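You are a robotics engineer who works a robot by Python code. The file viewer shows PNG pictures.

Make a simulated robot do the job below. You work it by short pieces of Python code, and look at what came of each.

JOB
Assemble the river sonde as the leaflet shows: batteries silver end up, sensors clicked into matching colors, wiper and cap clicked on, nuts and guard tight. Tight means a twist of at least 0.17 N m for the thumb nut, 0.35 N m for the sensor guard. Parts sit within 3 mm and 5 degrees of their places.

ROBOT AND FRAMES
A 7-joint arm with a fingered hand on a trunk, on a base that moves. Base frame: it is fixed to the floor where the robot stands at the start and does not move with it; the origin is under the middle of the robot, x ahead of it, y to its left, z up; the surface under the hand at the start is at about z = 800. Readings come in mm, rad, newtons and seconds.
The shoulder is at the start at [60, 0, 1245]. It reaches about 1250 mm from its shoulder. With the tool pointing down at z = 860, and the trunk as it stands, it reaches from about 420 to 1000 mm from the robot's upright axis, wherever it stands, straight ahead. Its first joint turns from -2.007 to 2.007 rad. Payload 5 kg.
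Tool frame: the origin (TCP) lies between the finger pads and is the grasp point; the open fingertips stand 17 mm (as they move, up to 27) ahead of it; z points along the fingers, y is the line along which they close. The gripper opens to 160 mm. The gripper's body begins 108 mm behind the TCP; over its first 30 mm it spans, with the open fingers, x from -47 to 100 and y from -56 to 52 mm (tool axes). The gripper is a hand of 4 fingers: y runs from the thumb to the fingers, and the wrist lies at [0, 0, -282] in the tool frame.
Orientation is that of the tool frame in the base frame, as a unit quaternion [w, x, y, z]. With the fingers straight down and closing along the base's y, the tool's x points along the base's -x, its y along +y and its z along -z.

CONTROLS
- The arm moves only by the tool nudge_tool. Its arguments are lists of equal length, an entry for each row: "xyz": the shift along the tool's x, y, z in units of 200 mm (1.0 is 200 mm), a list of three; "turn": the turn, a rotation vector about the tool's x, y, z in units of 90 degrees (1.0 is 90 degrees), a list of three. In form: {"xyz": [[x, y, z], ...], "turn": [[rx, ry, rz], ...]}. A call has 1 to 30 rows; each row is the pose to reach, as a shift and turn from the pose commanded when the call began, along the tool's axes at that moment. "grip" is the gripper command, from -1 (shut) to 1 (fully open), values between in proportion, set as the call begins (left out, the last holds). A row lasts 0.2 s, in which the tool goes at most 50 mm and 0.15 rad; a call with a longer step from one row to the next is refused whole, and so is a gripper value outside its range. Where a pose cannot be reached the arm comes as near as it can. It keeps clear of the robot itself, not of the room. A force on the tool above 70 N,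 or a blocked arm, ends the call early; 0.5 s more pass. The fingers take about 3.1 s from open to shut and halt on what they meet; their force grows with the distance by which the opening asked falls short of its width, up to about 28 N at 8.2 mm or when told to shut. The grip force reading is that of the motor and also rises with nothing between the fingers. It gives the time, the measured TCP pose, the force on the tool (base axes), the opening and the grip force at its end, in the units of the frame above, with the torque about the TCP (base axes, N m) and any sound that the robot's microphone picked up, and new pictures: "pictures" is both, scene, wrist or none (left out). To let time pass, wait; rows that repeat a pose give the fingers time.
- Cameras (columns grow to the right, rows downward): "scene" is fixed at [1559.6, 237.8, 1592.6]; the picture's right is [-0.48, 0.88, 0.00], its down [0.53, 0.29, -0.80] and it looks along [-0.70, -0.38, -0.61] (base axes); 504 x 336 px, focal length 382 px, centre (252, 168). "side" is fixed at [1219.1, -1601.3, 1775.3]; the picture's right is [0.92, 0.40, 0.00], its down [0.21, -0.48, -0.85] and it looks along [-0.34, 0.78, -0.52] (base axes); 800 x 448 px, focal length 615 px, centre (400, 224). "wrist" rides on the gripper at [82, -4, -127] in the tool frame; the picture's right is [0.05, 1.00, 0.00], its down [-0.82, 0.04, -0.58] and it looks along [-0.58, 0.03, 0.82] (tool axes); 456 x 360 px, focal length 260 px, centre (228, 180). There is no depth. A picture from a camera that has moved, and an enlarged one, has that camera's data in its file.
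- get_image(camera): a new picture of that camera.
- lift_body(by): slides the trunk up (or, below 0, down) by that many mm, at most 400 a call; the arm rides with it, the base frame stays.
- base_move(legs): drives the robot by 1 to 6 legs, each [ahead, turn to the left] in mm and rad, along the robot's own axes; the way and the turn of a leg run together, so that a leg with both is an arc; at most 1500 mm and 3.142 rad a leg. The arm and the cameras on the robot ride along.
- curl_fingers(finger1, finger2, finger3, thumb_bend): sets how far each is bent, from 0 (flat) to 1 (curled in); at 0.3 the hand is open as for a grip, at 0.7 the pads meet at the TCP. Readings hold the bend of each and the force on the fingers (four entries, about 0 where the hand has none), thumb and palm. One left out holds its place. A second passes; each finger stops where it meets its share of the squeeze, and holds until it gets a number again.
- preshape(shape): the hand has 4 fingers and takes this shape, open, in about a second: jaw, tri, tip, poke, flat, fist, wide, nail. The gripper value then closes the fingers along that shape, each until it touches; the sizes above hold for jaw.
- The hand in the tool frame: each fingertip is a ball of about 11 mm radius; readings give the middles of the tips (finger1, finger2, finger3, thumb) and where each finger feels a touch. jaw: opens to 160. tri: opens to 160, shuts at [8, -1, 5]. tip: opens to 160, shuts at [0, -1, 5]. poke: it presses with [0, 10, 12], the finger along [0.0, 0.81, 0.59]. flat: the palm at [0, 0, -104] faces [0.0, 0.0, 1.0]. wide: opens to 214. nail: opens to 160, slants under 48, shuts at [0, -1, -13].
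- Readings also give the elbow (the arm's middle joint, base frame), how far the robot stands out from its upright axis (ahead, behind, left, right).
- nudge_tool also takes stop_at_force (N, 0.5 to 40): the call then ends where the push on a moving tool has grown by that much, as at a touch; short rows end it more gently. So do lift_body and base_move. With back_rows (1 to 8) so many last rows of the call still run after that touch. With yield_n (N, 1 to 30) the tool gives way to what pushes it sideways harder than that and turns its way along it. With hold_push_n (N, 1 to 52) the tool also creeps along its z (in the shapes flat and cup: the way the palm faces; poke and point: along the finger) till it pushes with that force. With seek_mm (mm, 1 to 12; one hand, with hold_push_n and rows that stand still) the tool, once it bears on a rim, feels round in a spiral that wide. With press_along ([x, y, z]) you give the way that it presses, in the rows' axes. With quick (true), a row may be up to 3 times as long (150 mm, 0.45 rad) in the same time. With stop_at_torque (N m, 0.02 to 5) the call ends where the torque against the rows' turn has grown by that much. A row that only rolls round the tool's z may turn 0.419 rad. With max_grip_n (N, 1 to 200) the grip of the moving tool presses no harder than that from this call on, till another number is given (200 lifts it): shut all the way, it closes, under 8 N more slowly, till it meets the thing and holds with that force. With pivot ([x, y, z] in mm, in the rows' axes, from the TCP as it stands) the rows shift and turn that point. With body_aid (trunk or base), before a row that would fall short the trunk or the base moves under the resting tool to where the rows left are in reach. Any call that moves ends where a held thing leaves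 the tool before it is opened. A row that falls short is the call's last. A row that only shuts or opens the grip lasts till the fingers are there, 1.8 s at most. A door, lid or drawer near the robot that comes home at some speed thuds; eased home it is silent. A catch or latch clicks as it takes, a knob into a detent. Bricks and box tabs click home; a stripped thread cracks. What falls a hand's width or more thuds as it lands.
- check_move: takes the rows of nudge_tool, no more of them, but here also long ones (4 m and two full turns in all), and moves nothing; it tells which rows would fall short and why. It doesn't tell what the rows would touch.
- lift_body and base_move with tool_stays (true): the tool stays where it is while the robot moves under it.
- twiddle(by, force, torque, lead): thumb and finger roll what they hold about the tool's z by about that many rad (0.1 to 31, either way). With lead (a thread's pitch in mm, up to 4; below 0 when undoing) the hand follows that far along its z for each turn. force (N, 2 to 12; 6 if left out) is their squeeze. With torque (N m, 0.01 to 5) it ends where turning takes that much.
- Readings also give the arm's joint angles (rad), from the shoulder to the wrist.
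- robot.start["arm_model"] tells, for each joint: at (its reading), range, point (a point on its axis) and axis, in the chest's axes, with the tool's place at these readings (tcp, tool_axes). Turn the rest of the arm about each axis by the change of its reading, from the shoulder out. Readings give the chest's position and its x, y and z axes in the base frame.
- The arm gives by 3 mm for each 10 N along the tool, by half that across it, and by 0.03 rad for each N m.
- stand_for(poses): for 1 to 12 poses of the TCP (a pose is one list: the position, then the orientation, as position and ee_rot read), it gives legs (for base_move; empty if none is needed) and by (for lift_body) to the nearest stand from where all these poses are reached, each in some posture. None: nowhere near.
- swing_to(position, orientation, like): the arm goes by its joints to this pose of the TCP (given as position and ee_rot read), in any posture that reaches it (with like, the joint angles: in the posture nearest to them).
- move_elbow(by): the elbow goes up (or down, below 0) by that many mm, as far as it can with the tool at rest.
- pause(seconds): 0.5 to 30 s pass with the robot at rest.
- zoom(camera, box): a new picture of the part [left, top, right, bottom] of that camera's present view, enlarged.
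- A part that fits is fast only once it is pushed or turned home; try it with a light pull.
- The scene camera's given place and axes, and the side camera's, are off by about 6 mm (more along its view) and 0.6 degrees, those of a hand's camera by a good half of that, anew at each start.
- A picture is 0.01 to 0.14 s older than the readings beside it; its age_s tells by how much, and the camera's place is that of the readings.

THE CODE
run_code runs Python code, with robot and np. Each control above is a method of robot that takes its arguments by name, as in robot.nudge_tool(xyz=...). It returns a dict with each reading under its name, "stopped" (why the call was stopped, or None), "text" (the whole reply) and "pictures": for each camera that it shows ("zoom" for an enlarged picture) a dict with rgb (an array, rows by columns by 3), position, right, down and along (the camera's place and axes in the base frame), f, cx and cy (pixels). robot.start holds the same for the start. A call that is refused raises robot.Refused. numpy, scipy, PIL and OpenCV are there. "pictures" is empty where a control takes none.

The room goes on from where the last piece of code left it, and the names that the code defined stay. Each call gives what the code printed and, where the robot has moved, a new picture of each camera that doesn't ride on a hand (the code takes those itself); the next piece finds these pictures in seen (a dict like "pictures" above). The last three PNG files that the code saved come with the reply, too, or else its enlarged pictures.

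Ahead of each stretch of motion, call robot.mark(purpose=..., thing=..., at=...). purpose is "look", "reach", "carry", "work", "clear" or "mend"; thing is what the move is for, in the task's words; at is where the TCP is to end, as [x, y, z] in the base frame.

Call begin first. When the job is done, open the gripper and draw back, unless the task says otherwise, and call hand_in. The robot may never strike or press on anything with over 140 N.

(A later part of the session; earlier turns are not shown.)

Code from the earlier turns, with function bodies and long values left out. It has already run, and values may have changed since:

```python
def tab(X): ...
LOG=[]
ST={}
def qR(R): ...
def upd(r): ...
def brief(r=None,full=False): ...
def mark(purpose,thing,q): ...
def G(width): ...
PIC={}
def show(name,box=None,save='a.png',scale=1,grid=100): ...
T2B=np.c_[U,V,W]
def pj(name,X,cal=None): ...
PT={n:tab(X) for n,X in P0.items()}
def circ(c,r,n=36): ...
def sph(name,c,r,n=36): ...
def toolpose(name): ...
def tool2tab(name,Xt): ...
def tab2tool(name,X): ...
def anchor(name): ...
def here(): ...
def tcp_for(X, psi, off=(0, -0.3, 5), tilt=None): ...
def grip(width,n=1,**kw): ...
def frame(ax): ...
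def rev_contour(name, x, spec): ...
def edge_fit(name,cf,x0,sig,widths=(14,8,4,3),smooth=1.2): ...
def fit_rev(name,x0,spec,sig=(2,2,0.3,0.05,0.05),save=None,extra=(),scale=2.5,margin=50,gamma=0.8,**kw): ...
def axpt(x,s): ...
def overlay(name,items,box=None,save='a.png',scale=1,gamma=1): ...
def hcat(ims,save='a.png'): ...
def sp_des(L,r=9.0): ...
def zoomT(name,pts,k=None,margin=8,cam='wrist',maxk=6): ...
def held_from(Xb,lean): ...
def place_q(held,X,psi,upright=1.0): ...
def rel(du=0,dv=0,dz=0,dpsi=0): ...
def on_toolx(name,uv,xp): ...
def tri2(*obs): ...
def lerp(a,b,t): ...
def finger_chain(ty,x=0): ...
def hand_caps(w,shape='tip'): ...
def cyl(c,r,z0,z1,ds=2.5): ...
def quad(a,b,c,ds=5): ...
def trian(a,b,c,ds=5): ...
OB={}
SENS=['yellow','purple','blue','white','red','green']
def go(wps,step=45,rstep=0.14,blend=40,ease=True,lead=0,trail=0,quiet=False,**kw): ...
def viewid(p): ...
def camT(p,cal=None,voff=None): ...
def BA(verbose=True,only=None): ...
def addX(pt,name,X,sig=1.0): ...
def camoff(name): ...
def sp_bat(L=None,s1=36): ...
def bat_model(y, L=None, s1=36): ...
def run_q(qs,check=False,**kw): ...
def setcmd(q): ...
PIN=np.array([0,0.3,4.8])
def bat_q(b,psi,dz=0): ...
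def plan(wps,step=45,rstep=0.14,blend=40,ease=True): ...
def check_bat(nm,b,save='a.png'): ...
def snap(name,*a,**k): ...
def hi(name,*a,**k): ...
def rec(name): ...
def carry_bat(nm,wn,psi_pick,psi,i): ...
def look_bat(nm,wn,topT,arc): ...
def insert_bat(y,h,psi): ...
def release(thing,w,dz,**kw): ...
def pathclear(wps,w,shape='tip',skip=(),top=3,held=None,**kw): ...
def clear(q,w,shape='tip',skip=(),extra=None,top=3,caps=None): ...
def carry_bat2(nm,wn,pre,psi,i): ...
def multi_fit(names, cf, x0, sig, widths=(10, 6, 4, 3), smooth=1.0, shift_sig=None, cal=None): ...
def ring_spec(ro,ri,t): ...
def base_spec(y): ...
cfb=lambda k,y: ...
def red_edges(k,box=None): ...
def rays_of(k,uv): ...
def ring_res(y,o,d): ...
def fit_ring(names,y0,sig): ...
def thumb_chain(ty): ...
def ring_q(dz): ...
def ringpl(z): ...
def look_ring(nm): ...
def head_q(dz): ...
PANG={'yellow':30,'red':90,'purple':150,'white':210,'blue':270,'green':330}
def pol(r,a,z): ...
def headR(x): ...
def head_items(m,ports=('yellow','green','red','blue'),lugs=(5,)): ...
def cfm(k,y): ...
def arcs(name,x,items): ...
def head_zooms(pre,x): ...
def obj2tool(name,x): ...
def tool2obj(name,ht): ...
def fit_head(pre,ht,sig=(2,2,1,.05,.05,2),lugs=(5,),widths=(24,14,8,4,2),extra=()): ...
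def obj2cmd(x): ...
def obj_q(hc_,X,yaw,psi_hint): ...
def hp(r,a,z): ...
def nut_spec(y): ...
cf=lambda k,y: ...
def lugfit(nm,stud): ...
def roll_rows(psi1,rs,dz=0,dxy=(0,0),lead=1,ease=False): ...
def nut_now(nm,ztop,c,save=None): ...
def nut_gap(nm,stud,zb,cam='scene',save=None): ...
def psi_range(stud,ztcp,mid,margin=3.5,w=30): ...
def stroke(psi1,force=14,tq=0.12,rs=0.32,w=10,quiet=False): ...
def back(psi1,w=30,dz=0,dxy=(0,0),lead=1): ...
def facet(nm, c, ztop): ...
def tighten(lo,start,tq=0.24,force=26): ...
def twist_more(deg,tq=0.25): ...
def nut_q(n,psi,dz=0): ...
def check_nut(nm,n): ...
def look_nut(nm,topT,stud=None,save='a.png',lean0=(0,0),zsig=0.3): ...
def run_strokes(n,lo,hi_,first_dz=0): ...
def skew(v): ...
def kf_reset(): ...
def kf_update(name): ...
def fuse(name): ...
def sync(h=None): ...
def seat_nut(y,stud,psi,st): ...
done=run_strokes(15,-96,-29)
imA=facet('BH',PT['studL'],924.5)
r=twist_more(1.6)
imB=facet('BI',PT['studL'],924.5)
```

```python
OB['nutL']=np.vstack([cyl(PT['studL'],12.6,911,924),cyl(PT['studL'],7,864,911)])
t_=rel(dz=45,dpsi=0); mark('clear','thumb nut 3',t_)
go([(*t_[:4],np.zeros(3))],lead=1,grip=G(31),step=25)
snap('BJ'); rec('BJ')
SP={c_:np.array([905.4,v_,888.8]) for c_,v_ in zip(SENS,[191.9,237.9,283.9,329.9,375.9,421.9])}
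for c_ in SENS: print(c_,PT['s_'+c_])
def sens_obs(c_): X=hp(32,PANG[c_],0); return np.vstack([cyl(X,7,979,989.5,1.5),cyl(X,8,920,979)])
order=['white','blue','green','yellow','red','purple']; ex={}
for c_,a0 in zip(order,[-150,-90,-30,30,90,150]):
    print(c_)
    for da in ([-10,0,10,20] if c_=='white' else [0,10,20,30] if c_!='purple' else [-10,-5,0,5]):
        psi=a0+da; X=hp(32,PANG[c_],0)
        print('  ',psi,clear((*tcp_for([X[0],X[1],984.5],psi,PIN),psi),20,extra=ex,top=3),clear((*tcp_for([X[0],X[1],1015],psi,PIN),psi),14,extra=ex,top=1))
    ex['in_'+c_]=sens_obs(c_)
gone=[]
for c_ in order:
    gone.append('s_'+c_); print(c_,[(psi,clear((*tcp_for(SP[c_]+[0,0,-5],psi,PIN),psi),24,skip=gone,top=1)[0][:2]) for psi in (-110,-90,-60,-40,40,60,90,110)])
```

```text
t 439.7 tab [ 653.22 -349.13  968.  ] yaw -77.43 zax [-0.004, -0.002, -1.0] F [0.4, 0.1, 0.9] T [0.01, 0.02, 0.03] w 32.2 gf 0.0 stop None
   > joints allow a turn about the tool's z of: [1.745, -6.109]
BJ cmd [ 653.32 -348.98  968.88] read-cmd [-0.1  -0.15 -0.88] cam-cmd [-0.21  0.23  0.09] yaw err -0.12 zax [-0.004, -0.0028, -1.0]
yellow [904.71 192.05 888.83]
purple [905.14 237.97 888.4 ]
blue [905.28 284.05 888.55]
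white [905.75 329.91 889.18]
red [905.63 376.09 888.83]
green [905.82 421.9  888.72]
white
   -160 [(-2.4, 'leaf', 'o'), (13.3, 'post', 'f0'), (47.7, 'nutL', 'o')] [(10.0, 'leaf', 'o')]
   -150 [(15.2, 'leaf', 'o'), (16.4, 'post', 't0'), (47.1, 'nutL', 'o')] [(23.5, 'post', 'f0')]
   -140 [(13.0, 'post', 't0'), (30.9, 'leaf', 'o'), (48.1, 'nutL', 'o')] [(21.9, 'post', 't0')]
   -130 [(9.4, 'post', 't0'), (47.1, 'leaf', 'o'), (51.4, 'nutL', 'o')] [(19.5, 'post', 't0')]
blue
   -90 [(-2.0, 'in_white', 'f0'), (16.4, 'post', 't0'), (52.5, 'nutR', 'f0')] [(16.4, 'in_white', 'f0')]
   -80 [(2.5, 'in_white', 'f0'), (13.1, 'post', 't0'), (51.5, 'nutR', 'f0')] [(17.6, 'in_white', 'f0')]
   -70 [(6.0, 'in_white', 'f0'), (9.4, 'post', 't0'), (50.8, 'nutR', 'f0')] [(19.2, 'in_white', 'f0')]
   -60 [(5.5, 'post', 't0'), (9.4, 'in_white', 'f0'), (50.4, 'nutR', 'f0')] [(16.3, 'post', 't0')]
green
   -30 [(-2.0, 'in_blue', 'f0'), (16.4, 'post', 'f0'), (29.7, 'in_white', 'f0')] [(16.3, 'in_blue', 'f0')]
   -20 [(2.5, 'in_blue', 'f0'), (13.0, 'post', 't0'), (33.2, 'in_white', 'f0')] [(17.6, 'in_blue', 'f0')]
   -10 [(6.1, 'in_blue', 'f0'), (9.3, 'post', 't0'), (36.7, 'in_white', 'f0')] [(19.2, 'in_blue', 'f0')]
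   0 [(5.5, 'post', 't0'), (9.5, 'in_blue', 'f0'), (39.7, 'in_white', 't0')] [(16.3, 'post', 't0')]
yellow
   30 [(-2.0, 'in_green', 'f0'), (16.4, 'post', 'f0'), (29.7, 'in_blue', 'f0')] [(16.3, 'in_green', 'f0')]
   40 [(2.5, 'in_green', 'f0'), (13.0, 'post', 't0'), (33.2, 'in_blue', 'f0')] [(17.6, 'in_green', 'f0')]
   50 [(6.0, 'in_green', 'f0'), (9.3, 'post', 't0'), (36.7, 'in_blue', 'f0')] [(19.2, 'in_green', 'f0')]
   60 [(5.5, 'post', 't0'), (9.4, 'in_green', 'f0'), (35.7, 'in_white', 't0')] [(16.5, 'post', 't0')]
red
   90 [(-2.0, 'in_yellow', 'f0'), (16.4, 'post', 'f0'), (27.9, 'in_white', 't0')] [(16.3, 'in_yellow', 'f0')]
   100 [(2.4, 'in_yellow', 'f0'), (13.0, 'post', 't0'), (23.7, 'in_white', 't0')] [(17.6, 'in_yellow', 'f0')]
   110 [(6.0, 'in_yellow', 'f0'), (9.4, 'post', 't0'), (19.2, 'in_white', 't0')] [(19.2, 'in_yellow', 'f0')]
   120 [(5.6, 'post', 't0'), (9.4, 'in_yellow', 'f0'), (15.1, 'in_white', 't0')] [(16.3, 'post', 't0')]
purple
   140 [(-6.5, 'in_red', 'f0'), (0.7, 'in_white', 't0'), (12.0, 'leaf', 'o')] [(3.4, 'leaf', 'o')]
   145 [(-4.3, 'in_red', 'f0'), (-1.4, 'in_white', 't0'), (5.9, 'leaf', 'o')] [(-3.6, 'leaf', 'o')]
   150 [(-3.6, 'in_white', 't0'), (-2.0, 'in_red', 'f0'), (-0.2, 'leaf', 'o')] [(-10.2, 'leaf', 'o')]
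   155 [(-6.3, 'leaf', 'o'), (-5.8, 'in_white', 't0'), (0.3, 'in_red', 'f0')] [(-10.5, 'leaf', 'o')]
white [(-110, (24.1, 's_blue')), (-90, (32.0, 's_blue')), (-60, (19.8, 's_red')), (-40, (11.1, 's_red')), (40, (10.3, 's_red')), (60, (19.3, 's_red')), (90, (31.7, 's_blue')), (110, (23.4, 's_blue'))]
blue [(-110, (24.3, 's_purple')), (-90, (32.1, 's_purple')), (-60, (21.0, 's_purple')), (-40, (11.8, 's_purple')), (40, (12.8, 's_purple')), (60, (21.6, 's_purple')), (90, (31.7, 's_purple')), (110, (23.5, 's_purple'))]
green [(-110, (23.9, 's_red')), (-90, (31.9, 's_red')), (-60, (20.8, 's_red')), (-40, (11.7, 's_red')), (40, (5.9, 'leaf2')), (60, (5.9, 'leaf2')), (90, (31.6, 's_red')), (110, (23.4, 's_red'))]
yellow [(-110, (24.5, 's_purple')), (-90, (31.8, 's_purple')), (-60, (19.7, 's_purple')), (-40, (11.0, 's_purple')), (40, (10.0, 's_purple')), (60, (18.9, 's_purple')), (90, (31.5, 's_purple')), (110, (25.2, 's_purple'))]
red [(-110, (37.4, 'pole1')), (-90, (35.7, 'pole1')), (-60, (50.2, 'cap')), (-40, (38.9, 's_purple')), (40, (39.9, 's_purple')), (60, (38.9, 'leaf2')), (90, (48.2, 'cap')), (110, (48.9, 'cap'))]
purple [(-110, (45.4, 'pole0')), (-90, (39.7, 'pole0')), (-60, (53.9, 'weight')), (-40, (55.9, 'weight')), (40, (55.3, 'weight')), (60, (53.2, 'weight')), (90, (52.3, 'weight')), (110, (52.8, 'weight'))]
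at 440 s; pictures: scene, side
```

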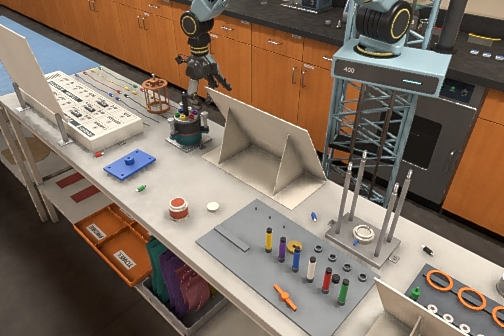

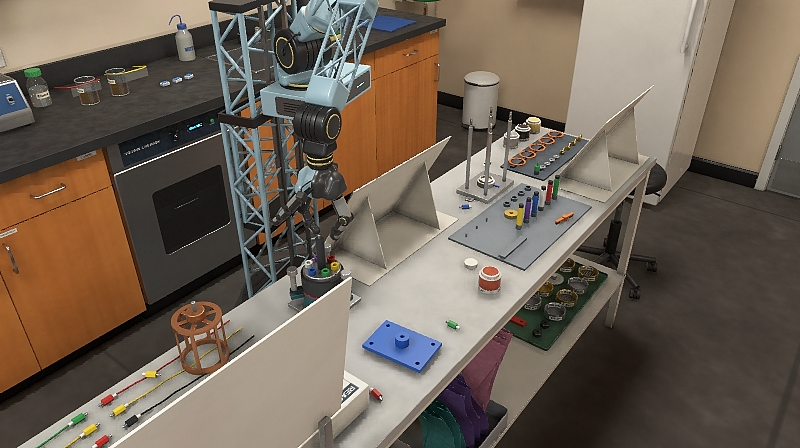

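```python
for c_ in SENS: SP[c_]=np.array([PT['s_'+c_][0],PT['s_'+c_][1],888.8])
ex={'in_'+c_:sens_obs(c_) for c_ in ['white','blue','green']}
for c_,ps in [('purple',(115,120,125,130,135)),('red',(60,65,70,75)),('yellow',(20,25,30))]:
    X=hp(32,PANG[c_],0)
    for psi in ps: print(c_,psi,clear((*tcp_for([X[0],X[1],984.5],psi,PIN),psi),20,extra=ex,top=3),clear((*tcp_for([X[0],X[1],1020],psi,PIN),psi),14,extra=ex,top=1))
    ex['in_'+c_]=sens_obs(c_)
def sens_q(c_,psi,dz=0): return (*tcp_for(SP[c_]+[0,0,-5.2+dz],psi,PIN),psi)
psi=-90
wps=[(655,-352,1045,-77),(800,-380,1050,-75),(905,-220,1020,-80),(910,250,965,psi),sens_q('white',psi,40),sens_q('white',psi)]
bl=[30,50,90,50,20]
pc=pathclear(wps,30,blend=bl,top=5,skip=['s_white']); print(pc); assert pc[0][0]>8
mark('reach','white sensor',sens_q('white',psi))
go(wps,blend=bl,step=[35,45,48,48,32,20],grip=G(24))
X=SP['white']; zoomT('CA',np.vstack([circ(X,16),circ(X+[0,0,-82],11)]),margin=4); rec('CA'); show('CA',scale=2)
zoomT('CA_sc',np.vstack([circ(SP['yellow'],14),circ(SP['purple']+[0,0,-82],14)]),cam='scene'); show('CA_sc',[130,50,380,290],save='b.png',scale=4)
```

```text
purple 115 [(4.9, 'post', 'f0'), (10.7, 'in_white', 't0'), (30.7, 'in_green', 'o')] [(18.4, 'post', 'f0')]
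purple 120 [(6.6, 'post', 'f0'), (8.8, 'in_white', 't0'), (34.7, 'leaf', 'o')] [(19.6, 'post', 'f0')]
purple 125 [(6.8, 'in_white', 't0'), (8.4, 'post', 'f0'), (29.2, 'leaf', 'o')] [(20.8, 'post', 'f0')]
purple 130 [(4.8, 'in_white', 't0'), (10.0, 'post', 'f0'), (23.6, 'leaf', 'o')] [(19.5, 'leaf', 'o')]
purple 135 [(2.8, 'in_white', 't0'), (11.7, 'post', 'f0'), (17.9, 'leaf', 'o')] [(11.7, 'leaf', 'o')]
red 60 [(6.7, 'post', 'f0'), (8.8, 'in_purple', 't0'), (13.9, 'in_green', 'f1')] [(19.6, 'post', 'f0')]
red 65 [(6.8, 'in_purple', 't0'), (8.4, 'post', 'f0'), (16.7, 'in_green', 'f1')] [(20.8, 'post', 'f0')]
red 70 [(4.8, 'in_purple', 't0'), (10.1, 'post', 'f0'), (19.6, 'in_green', 'f1')] [(22.0, 'post', 'f0')]
red 75 [(2.8, 'in_purple', 't0'), (11.7, 'post', 'f0'), (22.4, 'in_green', 'f0')] [(22.3, 'in_purple', 't0')]
yellow 20 [(-6.5, 'in_green', 'f0'), (0.7, 'in_red', 't0'), (13.4, 'post', 'f0')] [(20.1, 'in_green', 'f0')]
yellow 25 [(-4.3, 'in_green', 'f0'), (-1.5, 'in_red', 't0'), (14.9, 'post', 'f0')] [(20.5, 'in_green', 'f0')]
yellow 30 [(-3.7, 'in_red', 't0'), (-2.0, 'in_green', 'f0'), (16.4, 'post', 'f0')] [(20.3, 'in_red', 't0')]
[(22.1, 'leaf', 'o', [849.0, -306.0, 1036.0, -77.0]), (31.4, 'post', 'o', [772.0, -372.0, 1049.0, -75.0]), (33.2, 's_blue', 'f0', [906.0, 330.0, 888.0, -90.0]), (33.3, 's_red', 'f0', [906.0, 330.0, 888.0, -90.0]), (34.8, 'pole0', 'o', [906.0, 324.0, 928.0, -90.0])]
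t 445.2 tab [908.54 330.41 888.3 ] yaw -90.11 zax [0.003, -0.002, -1.0] F [0.6, -0.3, 1.1] T [0.02, 0.0, 0.01] w 25.2 gf 0.0 stop None
   > joints allow a turn about the tool's z of: [0.175, -6.283]
CA cmd [907.58 329.73 888.09] read-cmd [0.96 0.68 0.21] cam-cmd [ 0.96  0.58 -0.38] yaw err -0.08 zax [0.002, -0.0023, -1.0]
at 445 s; pictures: scene, side, a.png, b.png
```

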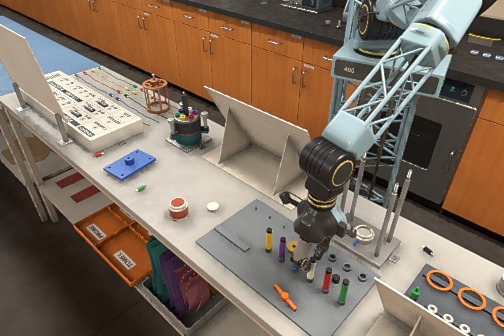

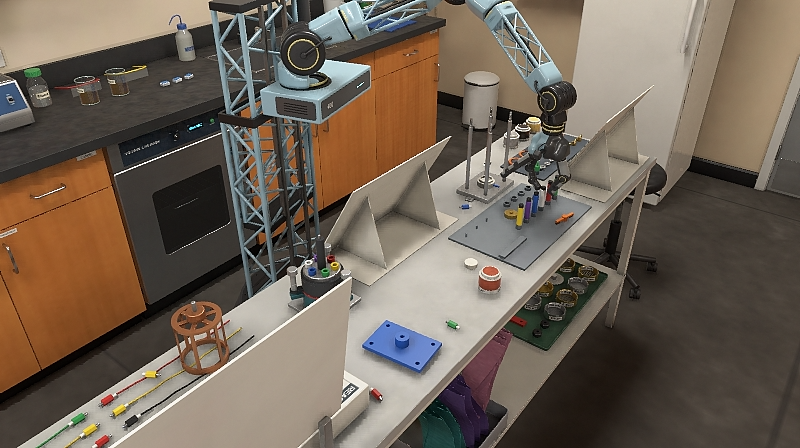

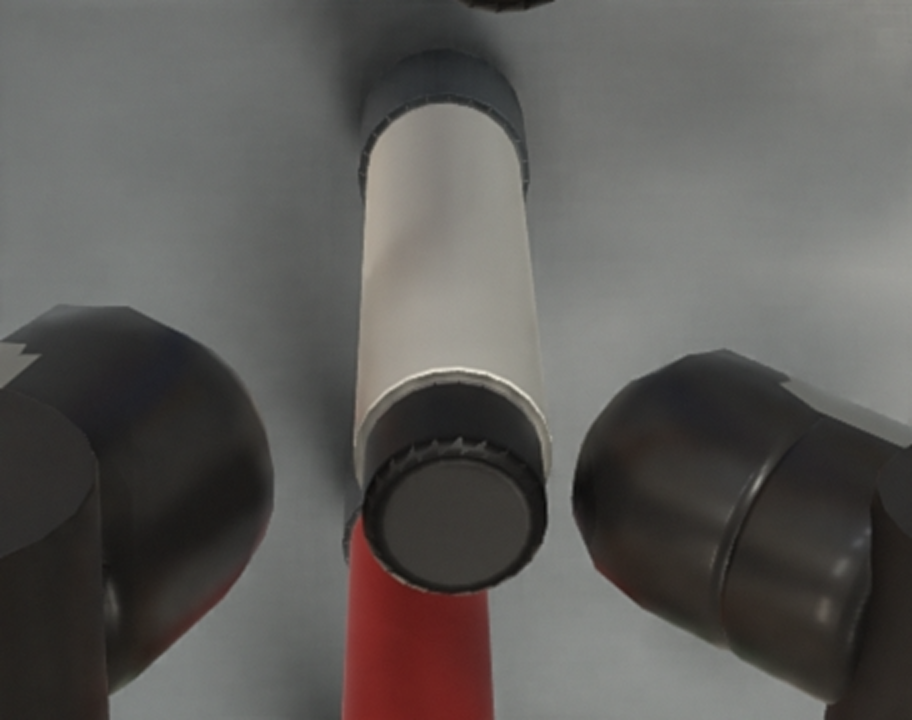

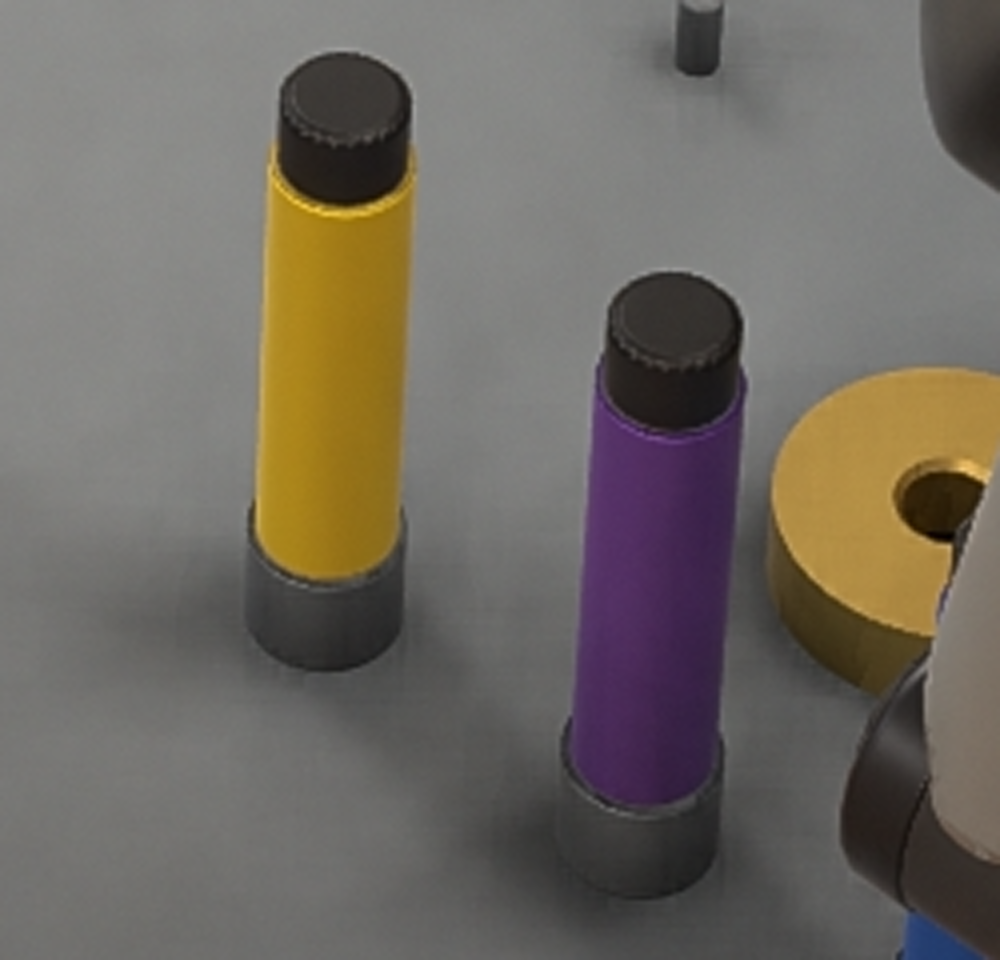

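```python
print(SP, PIN)
brief(full=True)
p=snap('W0')
from PIL import Image
Image.fromarray(p['rgb']).resize((912,720),Image.LANCZOS).save('w0.png')
```

```text
{'yellow': array([904.71, 192.05, 888.8 ]), 'purple': array([905.14, 237.97, 888.8 ]), 'blue': array([905.28, 284.05, 888.8 ]), 'white': array([905.75, 329.91, 888.8 ]), 'red': array([905.63, 376.09, 888.8 ]), 'green': array([905.82, 421.9 , 888.8 ])} [0.  0.3 4.8]
time_s: 445.2
position: [963.1, 84.0, 888.3]
ee_rot: [0.0, -0.608, 0.794, -0.002]
ft_force: [0.6, -0.3, 1.1]
wrist_torque: [0.02, 0.0, 0.01]
gripper_width: 25.2
grasp_force: 0.0
shape: tip
bend: [0.01, 0.64, 0.02, 0.64]
finger forces: [0.1, 0.1, 0.0, 0.0, 0.0, 0.0]
fingertips: [[29.3, 124.8, -14.7], [0.4, 21.9, 5.4], [-29.9, 124.9, -14.9], [-0.2, -23.8, 4.3]]
joint angles: [-0.555, 1.114, -0.724, 1.471, 0.862, 0.894, 2.958]
elbow: [608.6, 219.4, 1433.0]
joints allow a turn about the tool's z of: [0.175, -6.283]
trunk travel left (down, up): [-600.0, 390.0]
robot x, y, heading: [135.7, 2.9, -0.002]
stands out: [903.0, 310.0, 350.0, 350.0]
chest position: [140.3, 0.9, 1245.8]
chest axes: [[1.0, 0.0003, -0.0001], [-0.0003, 1.0, -0.0002], [0.0001, 0.0002, 1.0]]
at 445 s; pictures: w0.png
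```

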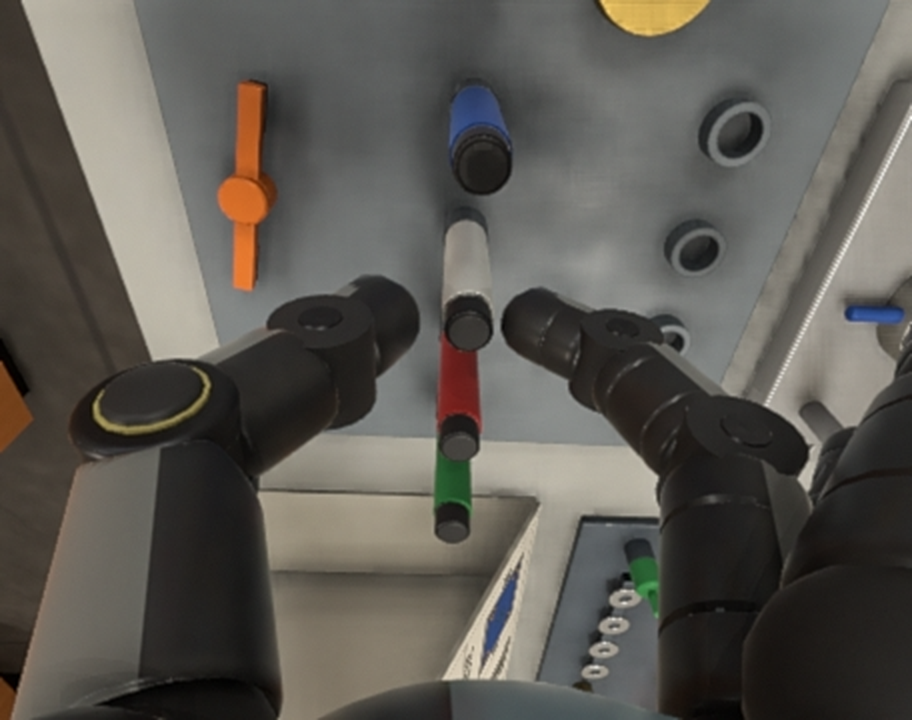

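```python
X=SP['white']
zoomT('W1',[X+[0,0,3],X+[0,0,-75],X+[22,0,-5],X+[-22,0,-5]],margin=10)
SSPEC=[('c',0,7,-180,180),('s',1,8,7),('s',13,62,8)]
x,e=fit_rev('W1',[*X,0,0],SSPEC,sig=(2,2,0.3,0.003,0.003),save='a.png',scale=2,margin=120)
print(x,e,'tool',tab2tool('W1',x[:3]),tab2tool('W1',axpt(x,5)))
rec('W1')
```

```text
[905.84 329.29 888.87   0.     0.  ] 0.2579467226966532 tool [ 0.76  2.22 -0.83] [0.75 2.22 4.17]
W1 cmd [907.58 329.73 888.09] read-cmd [0.96 0.68 0.21] cam-cmd [ 0.96  0.58 -0.38] yaw err -0.08 zax [0.002, -0.0023, -1.0]
at 445 s; pictures: a.png
```

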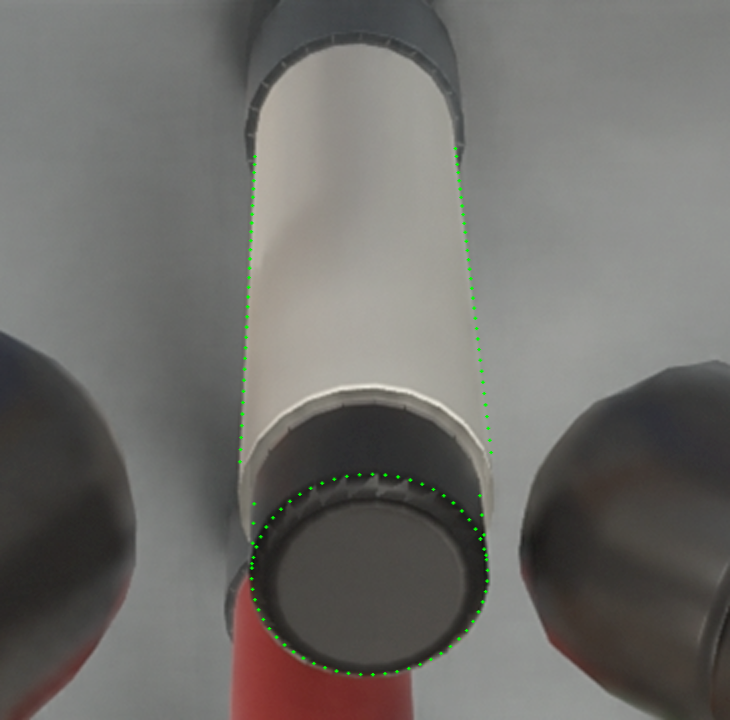

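```python
q=rel(du=-1.9,dv=-0.6); mark('reach','white sensor',q)
go([q],grip=G(19))
grip(0,max_grip_n=26)
zoomT('W2',[X+[0,0,3],X+[0,0,-75],X+[22,0,-5],X+[-22,0,-5]],margin=10)
x,e=fit_rev('W2',[*X,0,0],SSPEC,sig=(2,2,0.3,0.03,0.03),save='a.png',scale=2,margin=120)
print(x,e,'tool',tab2tool('W2',x[:3]),tab2tool('W2',axpt(x,5)))
```

```text
t 445.9 tab [906.48 328.82 888.  ] yaw -90.11 zax [0.003, -0.002, -1.0] F [1.0, -0.3, 0.4] T [-0.02, 0.01, -0.01] w 19.6 gf 0.1 stop None
   > joints allow a turn about the tool's z of: [0.175, -6.283]
t 447.2 tab [904.78 329.4  888.1 ] yaw -90.11 zax [0.003, -0.002, -1.0] F [-0.8, -0.6, 0.5] T [0.01, 0.03, 0.0] w 11.1 gf 25.8 stop None
   > mean force: [0.12, 0.23, 0.24]
   > touch: [-, [-0.8, 8.4, 6.4], -, [-1.3, -8.4, 4.2]]
   > joints allow a turn about the tool's z of: [0.175, -6.283]
   tips [0.3, 15.1, 5.4] [0.2, -16.8, 2.1] [0.0, 22.5, 0.0, 0.0, 22.0, 0.0]
[905.82 331.52 888.67   0.01  -0.03] 0.33791692724581746 tool [-2.17 -0.15 -0.63] [-2.05 -0.19  4.37]
at 447 s; pictures: scene, side, a.png
```

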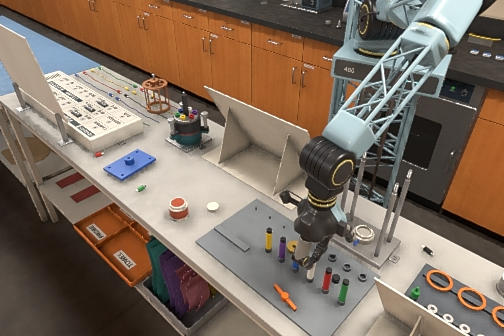

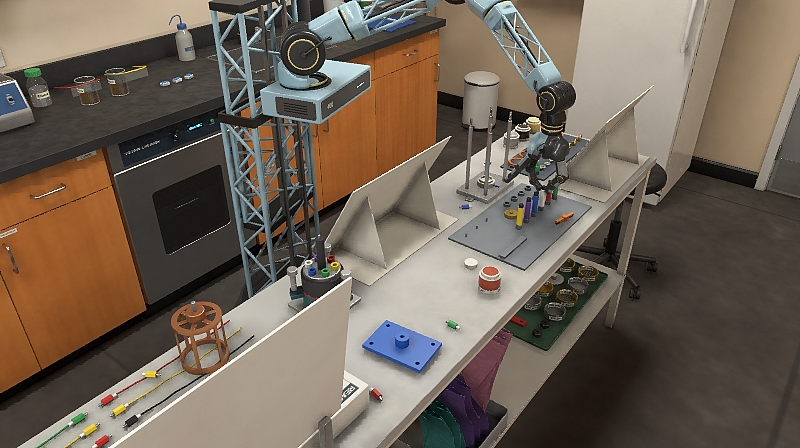

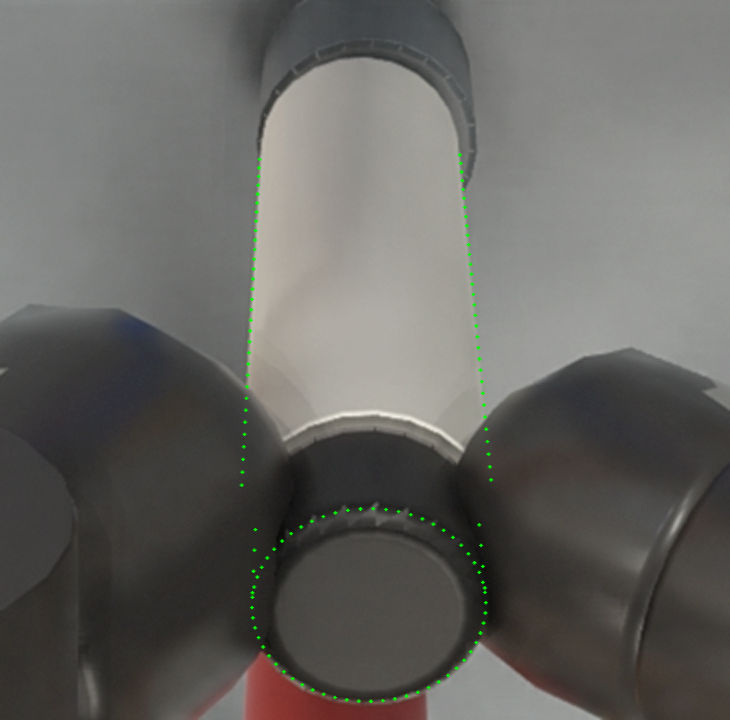

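```python
def held_fit(name,save='a.png',spec=None,x0t=(0,0,-0.7),lean0=(0,0),k=None):
    o=tab(ST['cp']); Rc=T2B.T@ST['cR'].as_matrix()
    top=o+Rc@np.array(x0t); 
    zoomT(name,[top+[0,0,5],top+[0,0,-85],top+Rc@[0,22,5],top+Rc@[0,-22,5]],margin=10)
    top=tool2tab(name,x0t)
    x,e=fit_rev(name,[*top,*lean0],spec or [('c',0,7,-60,60),('c',0,7,120,240),('s',22,62,8)],sig=(2,2,0.5,0.03,0.03),save=save,scale=2,margin=120)
    print(name,np.round(x,3).tolist(),round(e,2),'tool top',tab2tool(name,x[:3]),'bottom',tab2tool(name,axpt(x,81)))
    return x
held_fit('W3',x0t=(-2,0,-0.7))
r=upd(robot.pause(seconds=1.0)); brief(r)
held_fit('W4',x0t=(-2,0,-0.7))
import re
for i,l in enumerate(LOG):
    if l and 'touch' in l and 'shape: tip' in l:
        m=re.search(r'time_s: (\S+)',l).group(1); w=re.search(r'gripper_width: (\S+)',l).group(1); g=re.search(r'grasp_force: (\S+)',l).group(1); t=re.search(r'touch: (.*)',l)
        if t and float(m)<200: print(m,w,g,t.group(1))
```

```text
W3 [905.811, 331.652, 888.491, 0.01, -0.027] 0.26 tool top [-2.3  -0.14 -0.45] bottom [-0.34 -0.84 80.52]
t 448.2 tab [904.8 329.3 888.1] yaw -90.11 zax [0.0, -0.003, -1.0] F [-0.7, -0.1, 0.0] T [0.0, 0.05, 0.01] w 11.1 gf 25.8 stop None
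   > mean force: [-0.41, 0.25, -0.08]
   > touch: [-, [-0.7, 8.3, 7.1], -, [-0.8, -8.5, 4.8]]
W4 [905.847, 331.609, 888.486, 0.01, -0.027] 0.26 tool top [-2.28 -0.13 -0.45] bottom [-0.31 -0.82 80.52]
12.9 15.4 12.3 [-, [-1.2, 9.0, 5.6], -, [0.5, -10.0, 3.3]]
17.0 15.1 11.8 [-, [0.3, 7.2, 5.2], -, [0.6, -10.5, 4.0]]
18.1 15.1 11.8 [-, [0.2, 7.6, 5.1], -, [0.7, -10.1, 4.8]]
19.6 15.1 12.2 [-, [0.5, 8.1, 4.7], -, [0.3, -11.4, 5.4]]
29.0 10.2 12.1 [-, [-0.2, 6.8, 5.0], -, [-0.1, -6.7, 4.4]]
34.0 10.1 11.8 [-, [-0.1, 7.3, 4.9], -, [-0.1, -7.0, 4.2]]
36.7 10.1 12.0 [-, [-0.3, 7.1, 5.1], -, [-0.2, -5.9, 4.3]]
44.8 11.2 12.6 [-, [0.9, 7.4, 5.9], -, [-1.0, -6.5, 3.9]]
50.1 11.6 12.3 [-, [0.9, 6.8, 5.0], -, [-0.9, -6.4, 4.3]]
52.8 11.8 12.5 [-, [1.1, 7.7, 3.7], -, [-1.0, -6.0, 3.7]]
62.9 10.7 12.7 [-, [-0.2, 6.0, 6.2], -, [-0.4, -7.6, 4.2]]
68.8 10.9 11.5 [-, [0.2, 6.3, 6.3], -, [0.2, -6.8, 4.2]]
71.5 10.8 12.4 [-, [0.1, 7.5, 6.5], -, [-0.4, -7.0, 4.3]]
80.0 9.4 12.4 [-, [-1.7, 7.5, 6.3], -, [0.7, -6.9, 3.9]]
85.5 9.5 12.1 [-, [-1.6, 7.2, 6.0], -, [1.5, -7.2, 3.4]]
88.3 9.9 11.9 [-, [0.2, 7.0, 6.5], -, [1.4, -7.6, 5.3]]
95.9 115.8 0.1 [-, [0.3, 73.7, 17.6], -, -]
97.0 98.2 5.4 [-, [0.3, 53.9, 13.0], -, [0.6, -52.1, 7.5]]
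98.1 89.6 0.9 [-, [-2.2, 54.6, 19.2], -, [1.0, -48.3, 8.9]]
98.8 88.9 3.8 [-, [-3.8, 54.8, 18.4], -, [0.8, -49.4, 9.2]]
101.3 88.4 4.2 [-, [-2.7, 55.2, 18.3], -, [0.9, -49.0, 8.9]]
106.6 88.3 4.0 [-, [-2.5, 54.4, 18.1], -, [0.0, -49.0, 9.8]]
108.7 88.2 4.6 [-, [-2.1, 51.7, 16.9], -, [0.8, -49.8, 10.2]]
119.5 16.0 25.8 [-, [-1.6, 12.0, 6.1], -, [-0.1, -10.7, 4.4]]
121.1 16.0 25.6 [-, [-0.8, 10.6, 6.3], -, [0.0, -10.7, 3.9]]
127.2 16.0 25.9 [-, [-0.8, 11.3, 5.7], -, [0.6, -10.2, 4.3]]
129.7 16.1 26.2 [-, [-1.1, 10.9, 5.7], -, [-0.2, -10.3, 3.4]]
137.9 22.8 11.8 [-, [0.1, 10.8, 6.1], -, [-0.2, -14.5, 2.7]]
142.0 22.8 12.0 [-, [0.2, 9.4, 6.3], -, [-0.1, -13.5, 5.5]]
144.1 22.0 12.1 [-, [-0.5, 10.7, 5.6], -, [0.4, -12.9, 6.7]]
156.6 19.8 14.3 [-, [0.4, 11.9, 5.9], -, [0.3, -11.5, 4.5]]
161.0 20.6 13.9 [-, [0.5, 12.2, 6.3], -, [-1.1, -12.6, 4.6]]
165.3 22.0 14.1 [-, [1.0, 11.4, 6.3], -, [-1.0, -12.3, 3.6]]
169.6 22.4 14.0 [-, [-0.2, 11.9, 5.9], -, [0.1, -12.6, 2.7]]
173.8 21.7 14.3 [-, [-0.3, 11.8, 5.7], -, [0.2, -11.9, 3.2]]
178.2 19.7 13.8 [-, [0.9, 12.1, 6.3], -, [-1.0, -12.2, 3.6]]
182.7 20.6 13.8 [-, [-0.9, 12.4, 6.0], -, [1.2, -11.8, 4.5]]
187.4 21.0 14.6 [-, [0.8, 12.2, 6.0], -, [0.1, -12.0, 3.5]]
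191.9 21.6 13.9 [-, [-0.4, 12.7, 6.8], -, [-1.1, -12.1, 4.0]]
196.6 19.0 13.9 [-, [-0.7, 12.3, 5.8], -, [1.0, -13.0, 3.4]]
at 448 s; pictures: scene, side, a.png
```

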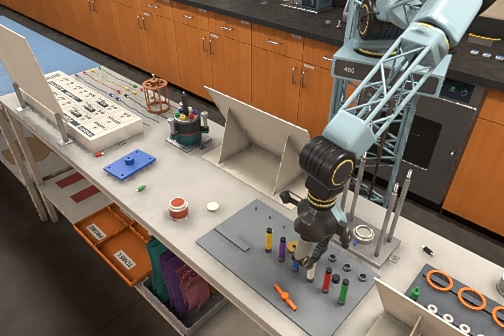

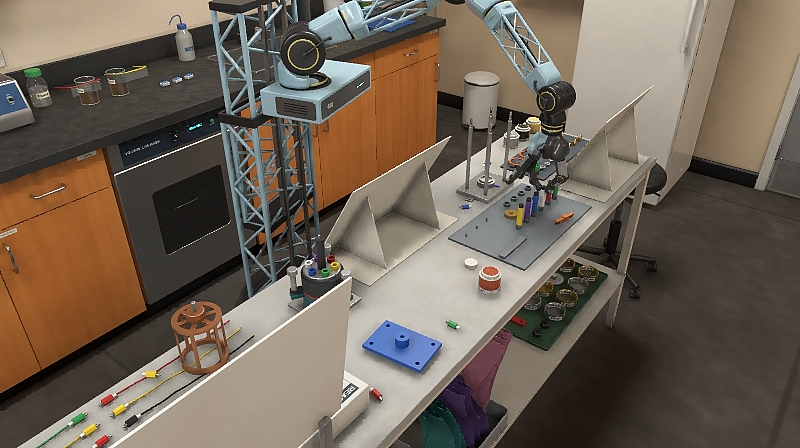

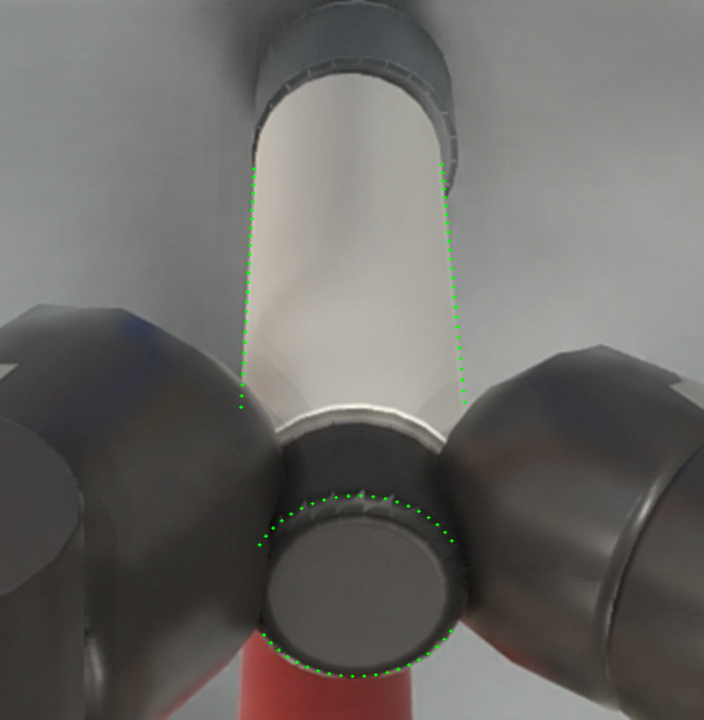

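```python
q1=rel(dz=18); q2=rel(dz=100)
mark('carry','white sensor',(*hp(32,210,1005),))
OB.pop('s_white',None)
go([q1,q2],step=[8,35],blend=8)
x=held_fit('W5',x0t=(-2,0,-0.5))
print(ST['r']['text'])
```

```text
t 449.7 tab [904.66 330.2  989.1 ] yaw -90.11 zax [0.004, -0.001, -1.0] F [0.4, 0.1, -0.8] T [-0.01, -0.01, 0.02] w 11.1 gf 25.9 stop None
   > touch: [-, [-1.1, 8.0, 7.8], -, [-1.5, -8.1, 6.6]]
   > joints allow a turn about the tool's z of: [0.175, -6.283]
W5 [905.5, 331.623, 989.143, 0.039, -0.024] 0.25 tool top [-2.31  0.06 -0.35] bottom [-0.55 -2.8  80.58]
time_s: 449.7
position: [959.3, 84.8, 989.1]
ee_rot: [0.001, -0.608, 0.794, -0.002]
ft_force: [0.4, 0.1, -0.8]
wrist_torque: [-0.01, -0.01, 0.02]
gripper_width: 11.1
grasp_force: 25.9
shape: tip
bend: [0.18, 0.68, 0.26, 0.67]
finger forces: [0.1, 21.0, 0.0, 0.0, 22.1, 0.1]
fingertips: [[29.9, 103.1, 2.3], [0.3, 15.1, 5.4], [-29.8, 94.4, 5.0], [0.2, -16.8, 2.1]]
touch: [-, [-1.1, 8.0, 7.8], -, [-1.5, -8.1, 6.6]]
joint angles: [-0.6, 0.993, -0.805, 1.491, 0.798, 1.002, 2.988]
elbow: [572.8, 220.0, 1492.7]
joints allow a turn about the tool's z of: [0.175, -6.283]
trunk travel left (down, up): [-600.0, 390.0]
robot x, y, heading: [135.8, 2.9, -0.002]
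stands out: [896.0, 310.0, 350.0, 350.0]
chest position: [140.3, 0.9, 1245.9]
chest axes: [[1.0, 0.0002, -0.0001], [-0.0002, 1.0, -0.0002], [0.0001, 0.0002, 1.0]]
at 450 s; pictures: scene, side, a.png
```

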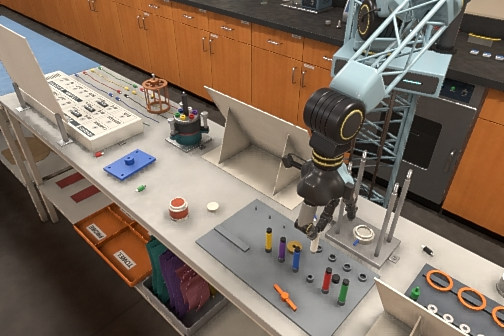

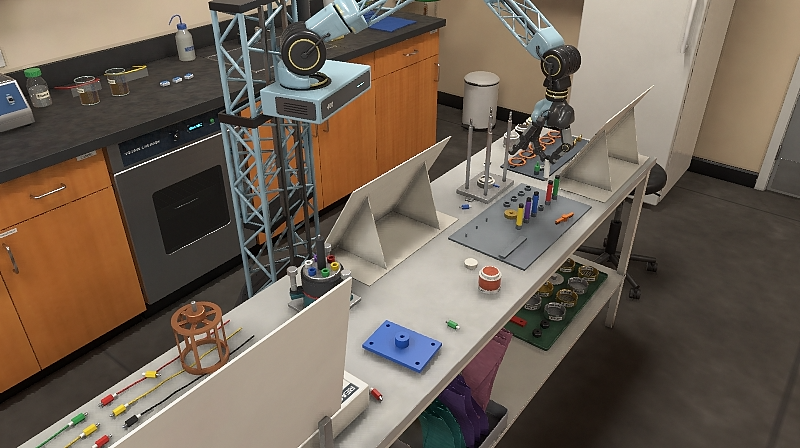

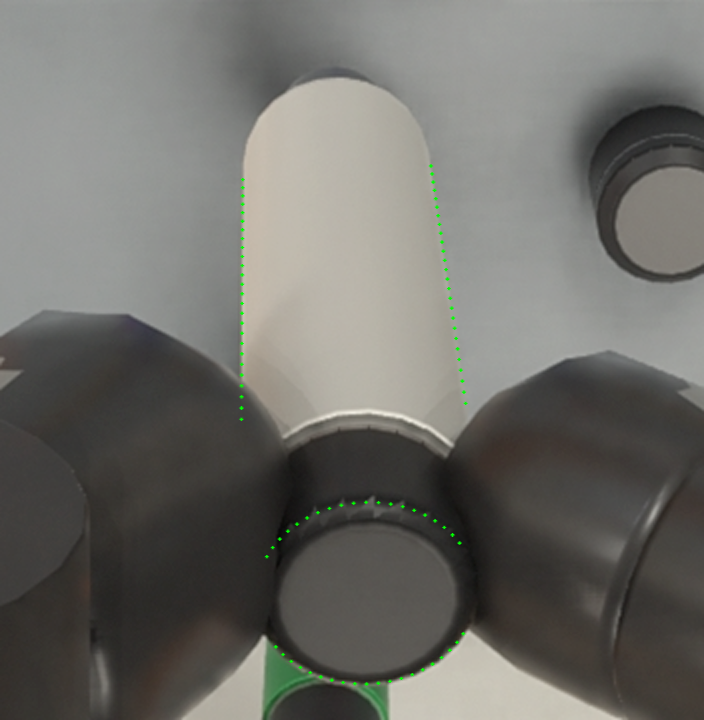

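```python
c=axpt(x,45)
ims=[]
for cam in ['scene','side']:
    zoomT('W5'+cam,[x[:3]+[0,0,10],axpt(x,90)],cam=cam,k=6)
    uv=pj('W5'+cam,[x[:3]+[0,0,10],axpt(x,90)])
    box=[uv[:,0].min()-45,uv[:,1].min()-10,uv[:,0].max()+45,uv[:,1].max()+15]
    ims.append(overlay('W5'+cam,[np.array([axpt(x,s) for s in (0,10,69,81)])],box,save=None,scale=3.5 if cam=='scene' else 4.5))
hcat(ims)
print(PIC['W5scene']['rgb'].shape,PIC['W5scene']['f'])
```

```text
(336, 504, 3) 2294.2
at 450 s; pictures: a.png
```

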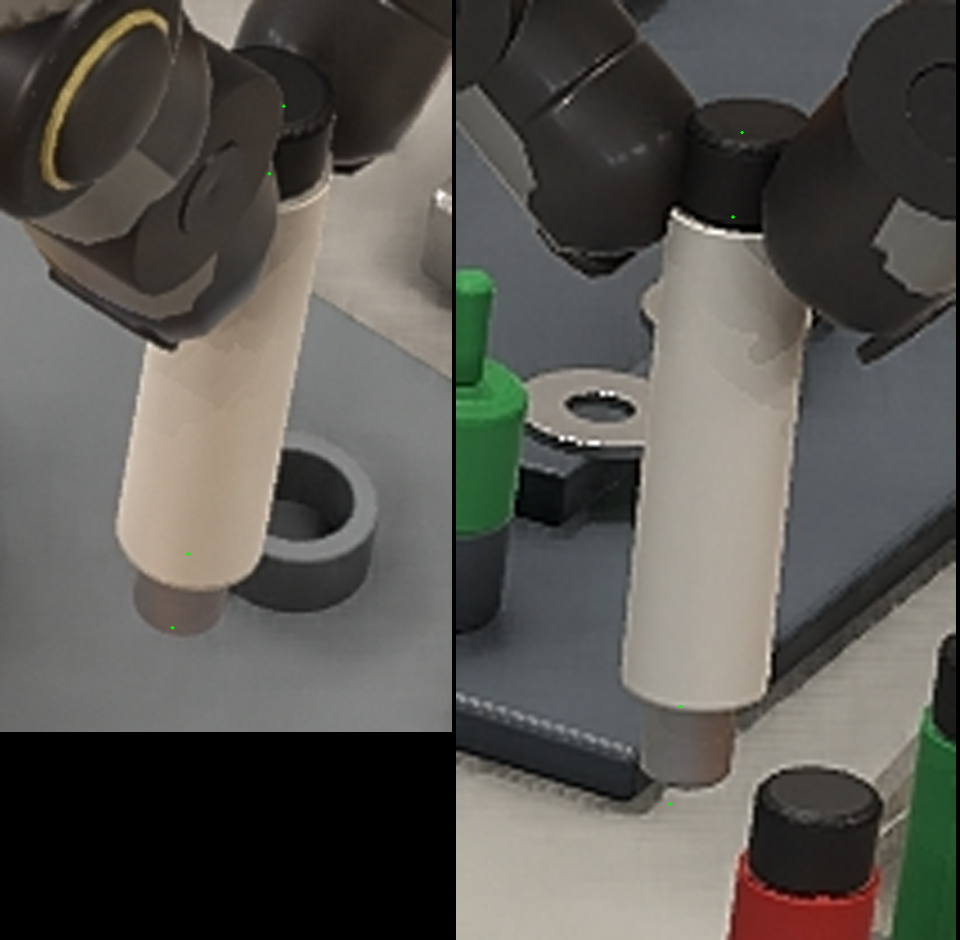

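```python
res={}
for cam in ['scene','side']:
    nm='W5'+cam
    def cf(y,nm=nm): return rev_contour(nm,y[:5],[('c',0,7,120,240) if cam=='side' else ('c',0,7,200,250),('s',32,60,8),('c',y[5],8,-70,70),('c',y[6],y[7],-75,75),('s',y[5]+4,y[6]-1,y[7])])
    y,e=edge_fit(nm,cf,[*x,65,76,5],(1,1,1,0.02,0.02,2,2,0.5),widths=(5,3,2,1.5),smooth=0.7)
    print(cam,np.round(y,3),e); res[cam]=y
    uv=pj(nm,[x[:3]+[0,0,10],axpt(x,90)])
    box=[uv[:,0].min()-45,uv[:,1].min()-10,uv[:,0].max()+45,uv[:,1].max()+15]
    res[cam+'im']=overlay(nm,[cf(y)[0]],box,save=None,scale=3.5 if cam=='scene' else 4.5)
hcat([res['sceneim'],res['sideim']])
```

```text
scene [906.12 330.74 989.07   0.04  -0.01  65.53  76.14   5.  ] 0.24761788602468135
side [905.98 332.24 990.04   0.05  -0.02  66.65  77.44   4.95] 0.22681337248223338
at 450 s; pictures: a.png
```

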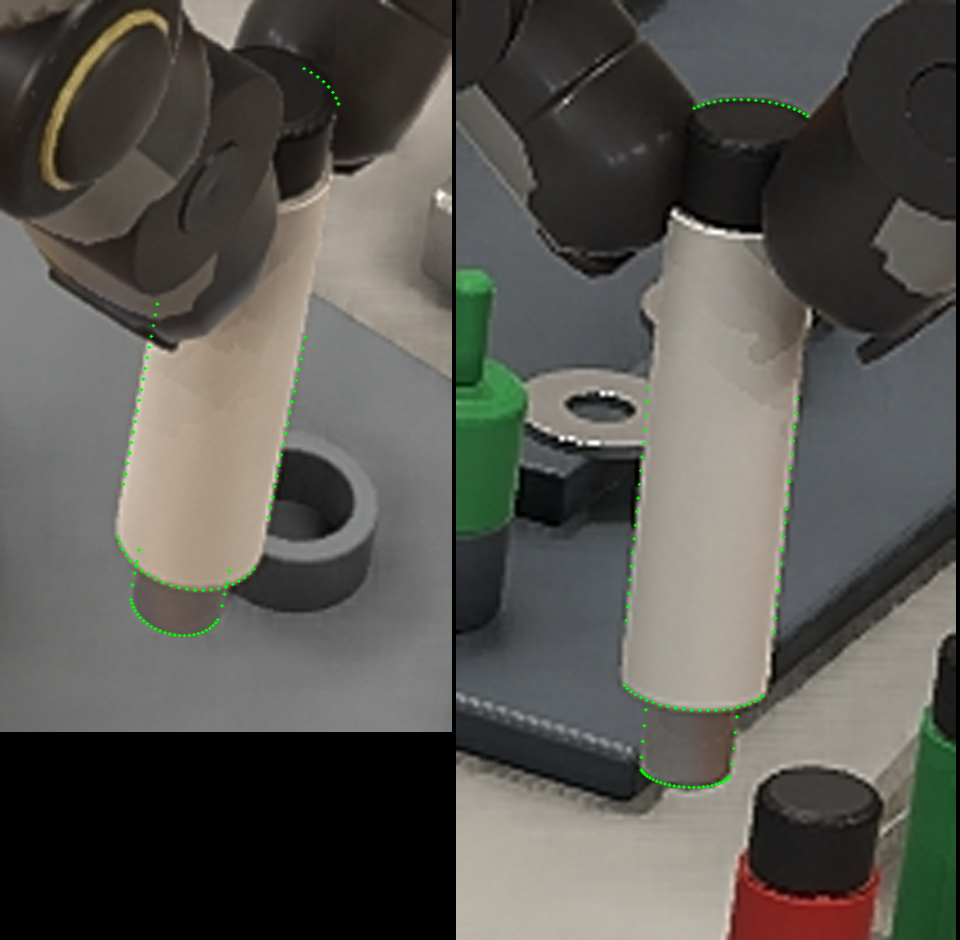

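```python
def cf(y): return rev_contour('W1',y[:5],[('c',0,7,-180,180),('s',22,60,8),('c',y[5],8,-70,70)])
y,e=edge_fit('W1',cf,[905.84,329.29,888.87,0,0,66],(1,1,0.1,0.002,0.002,3),widths=(8,4,3))
print(np.round(y,3),e)
def cf(y): return rev_contour('W5',y[:5],[('c',0,7,-60,60),('c',0,7,120,240),('s',22,60,8),('c',y[5],8,-70,70),('c',y[6],5,-40,40)])
y2,e=edge_fit('W5',cf,[*x,y[5],y[5]+11],(1,1,0.4,0.02,0.02,0.05,1),widths=(8,4,3))
print(np.round(y2,3).tolist(),e)
overlay('W5',[cf(y2)[0]],np.r_[pj('W5',cf(y2)[0]).min(0)-40,pj('W5',cf(y2)[0]).max(0)+40],scale=2.5)
```

```text
[905.86 329.3  888.87   0.     0.    66.59] 0.25813870678087
[905.536, 331.653, 989.111, 0.037, -0.011, 66.591, 75.087] 0.4604246417888737
at 450 s; pictures: a.png
```

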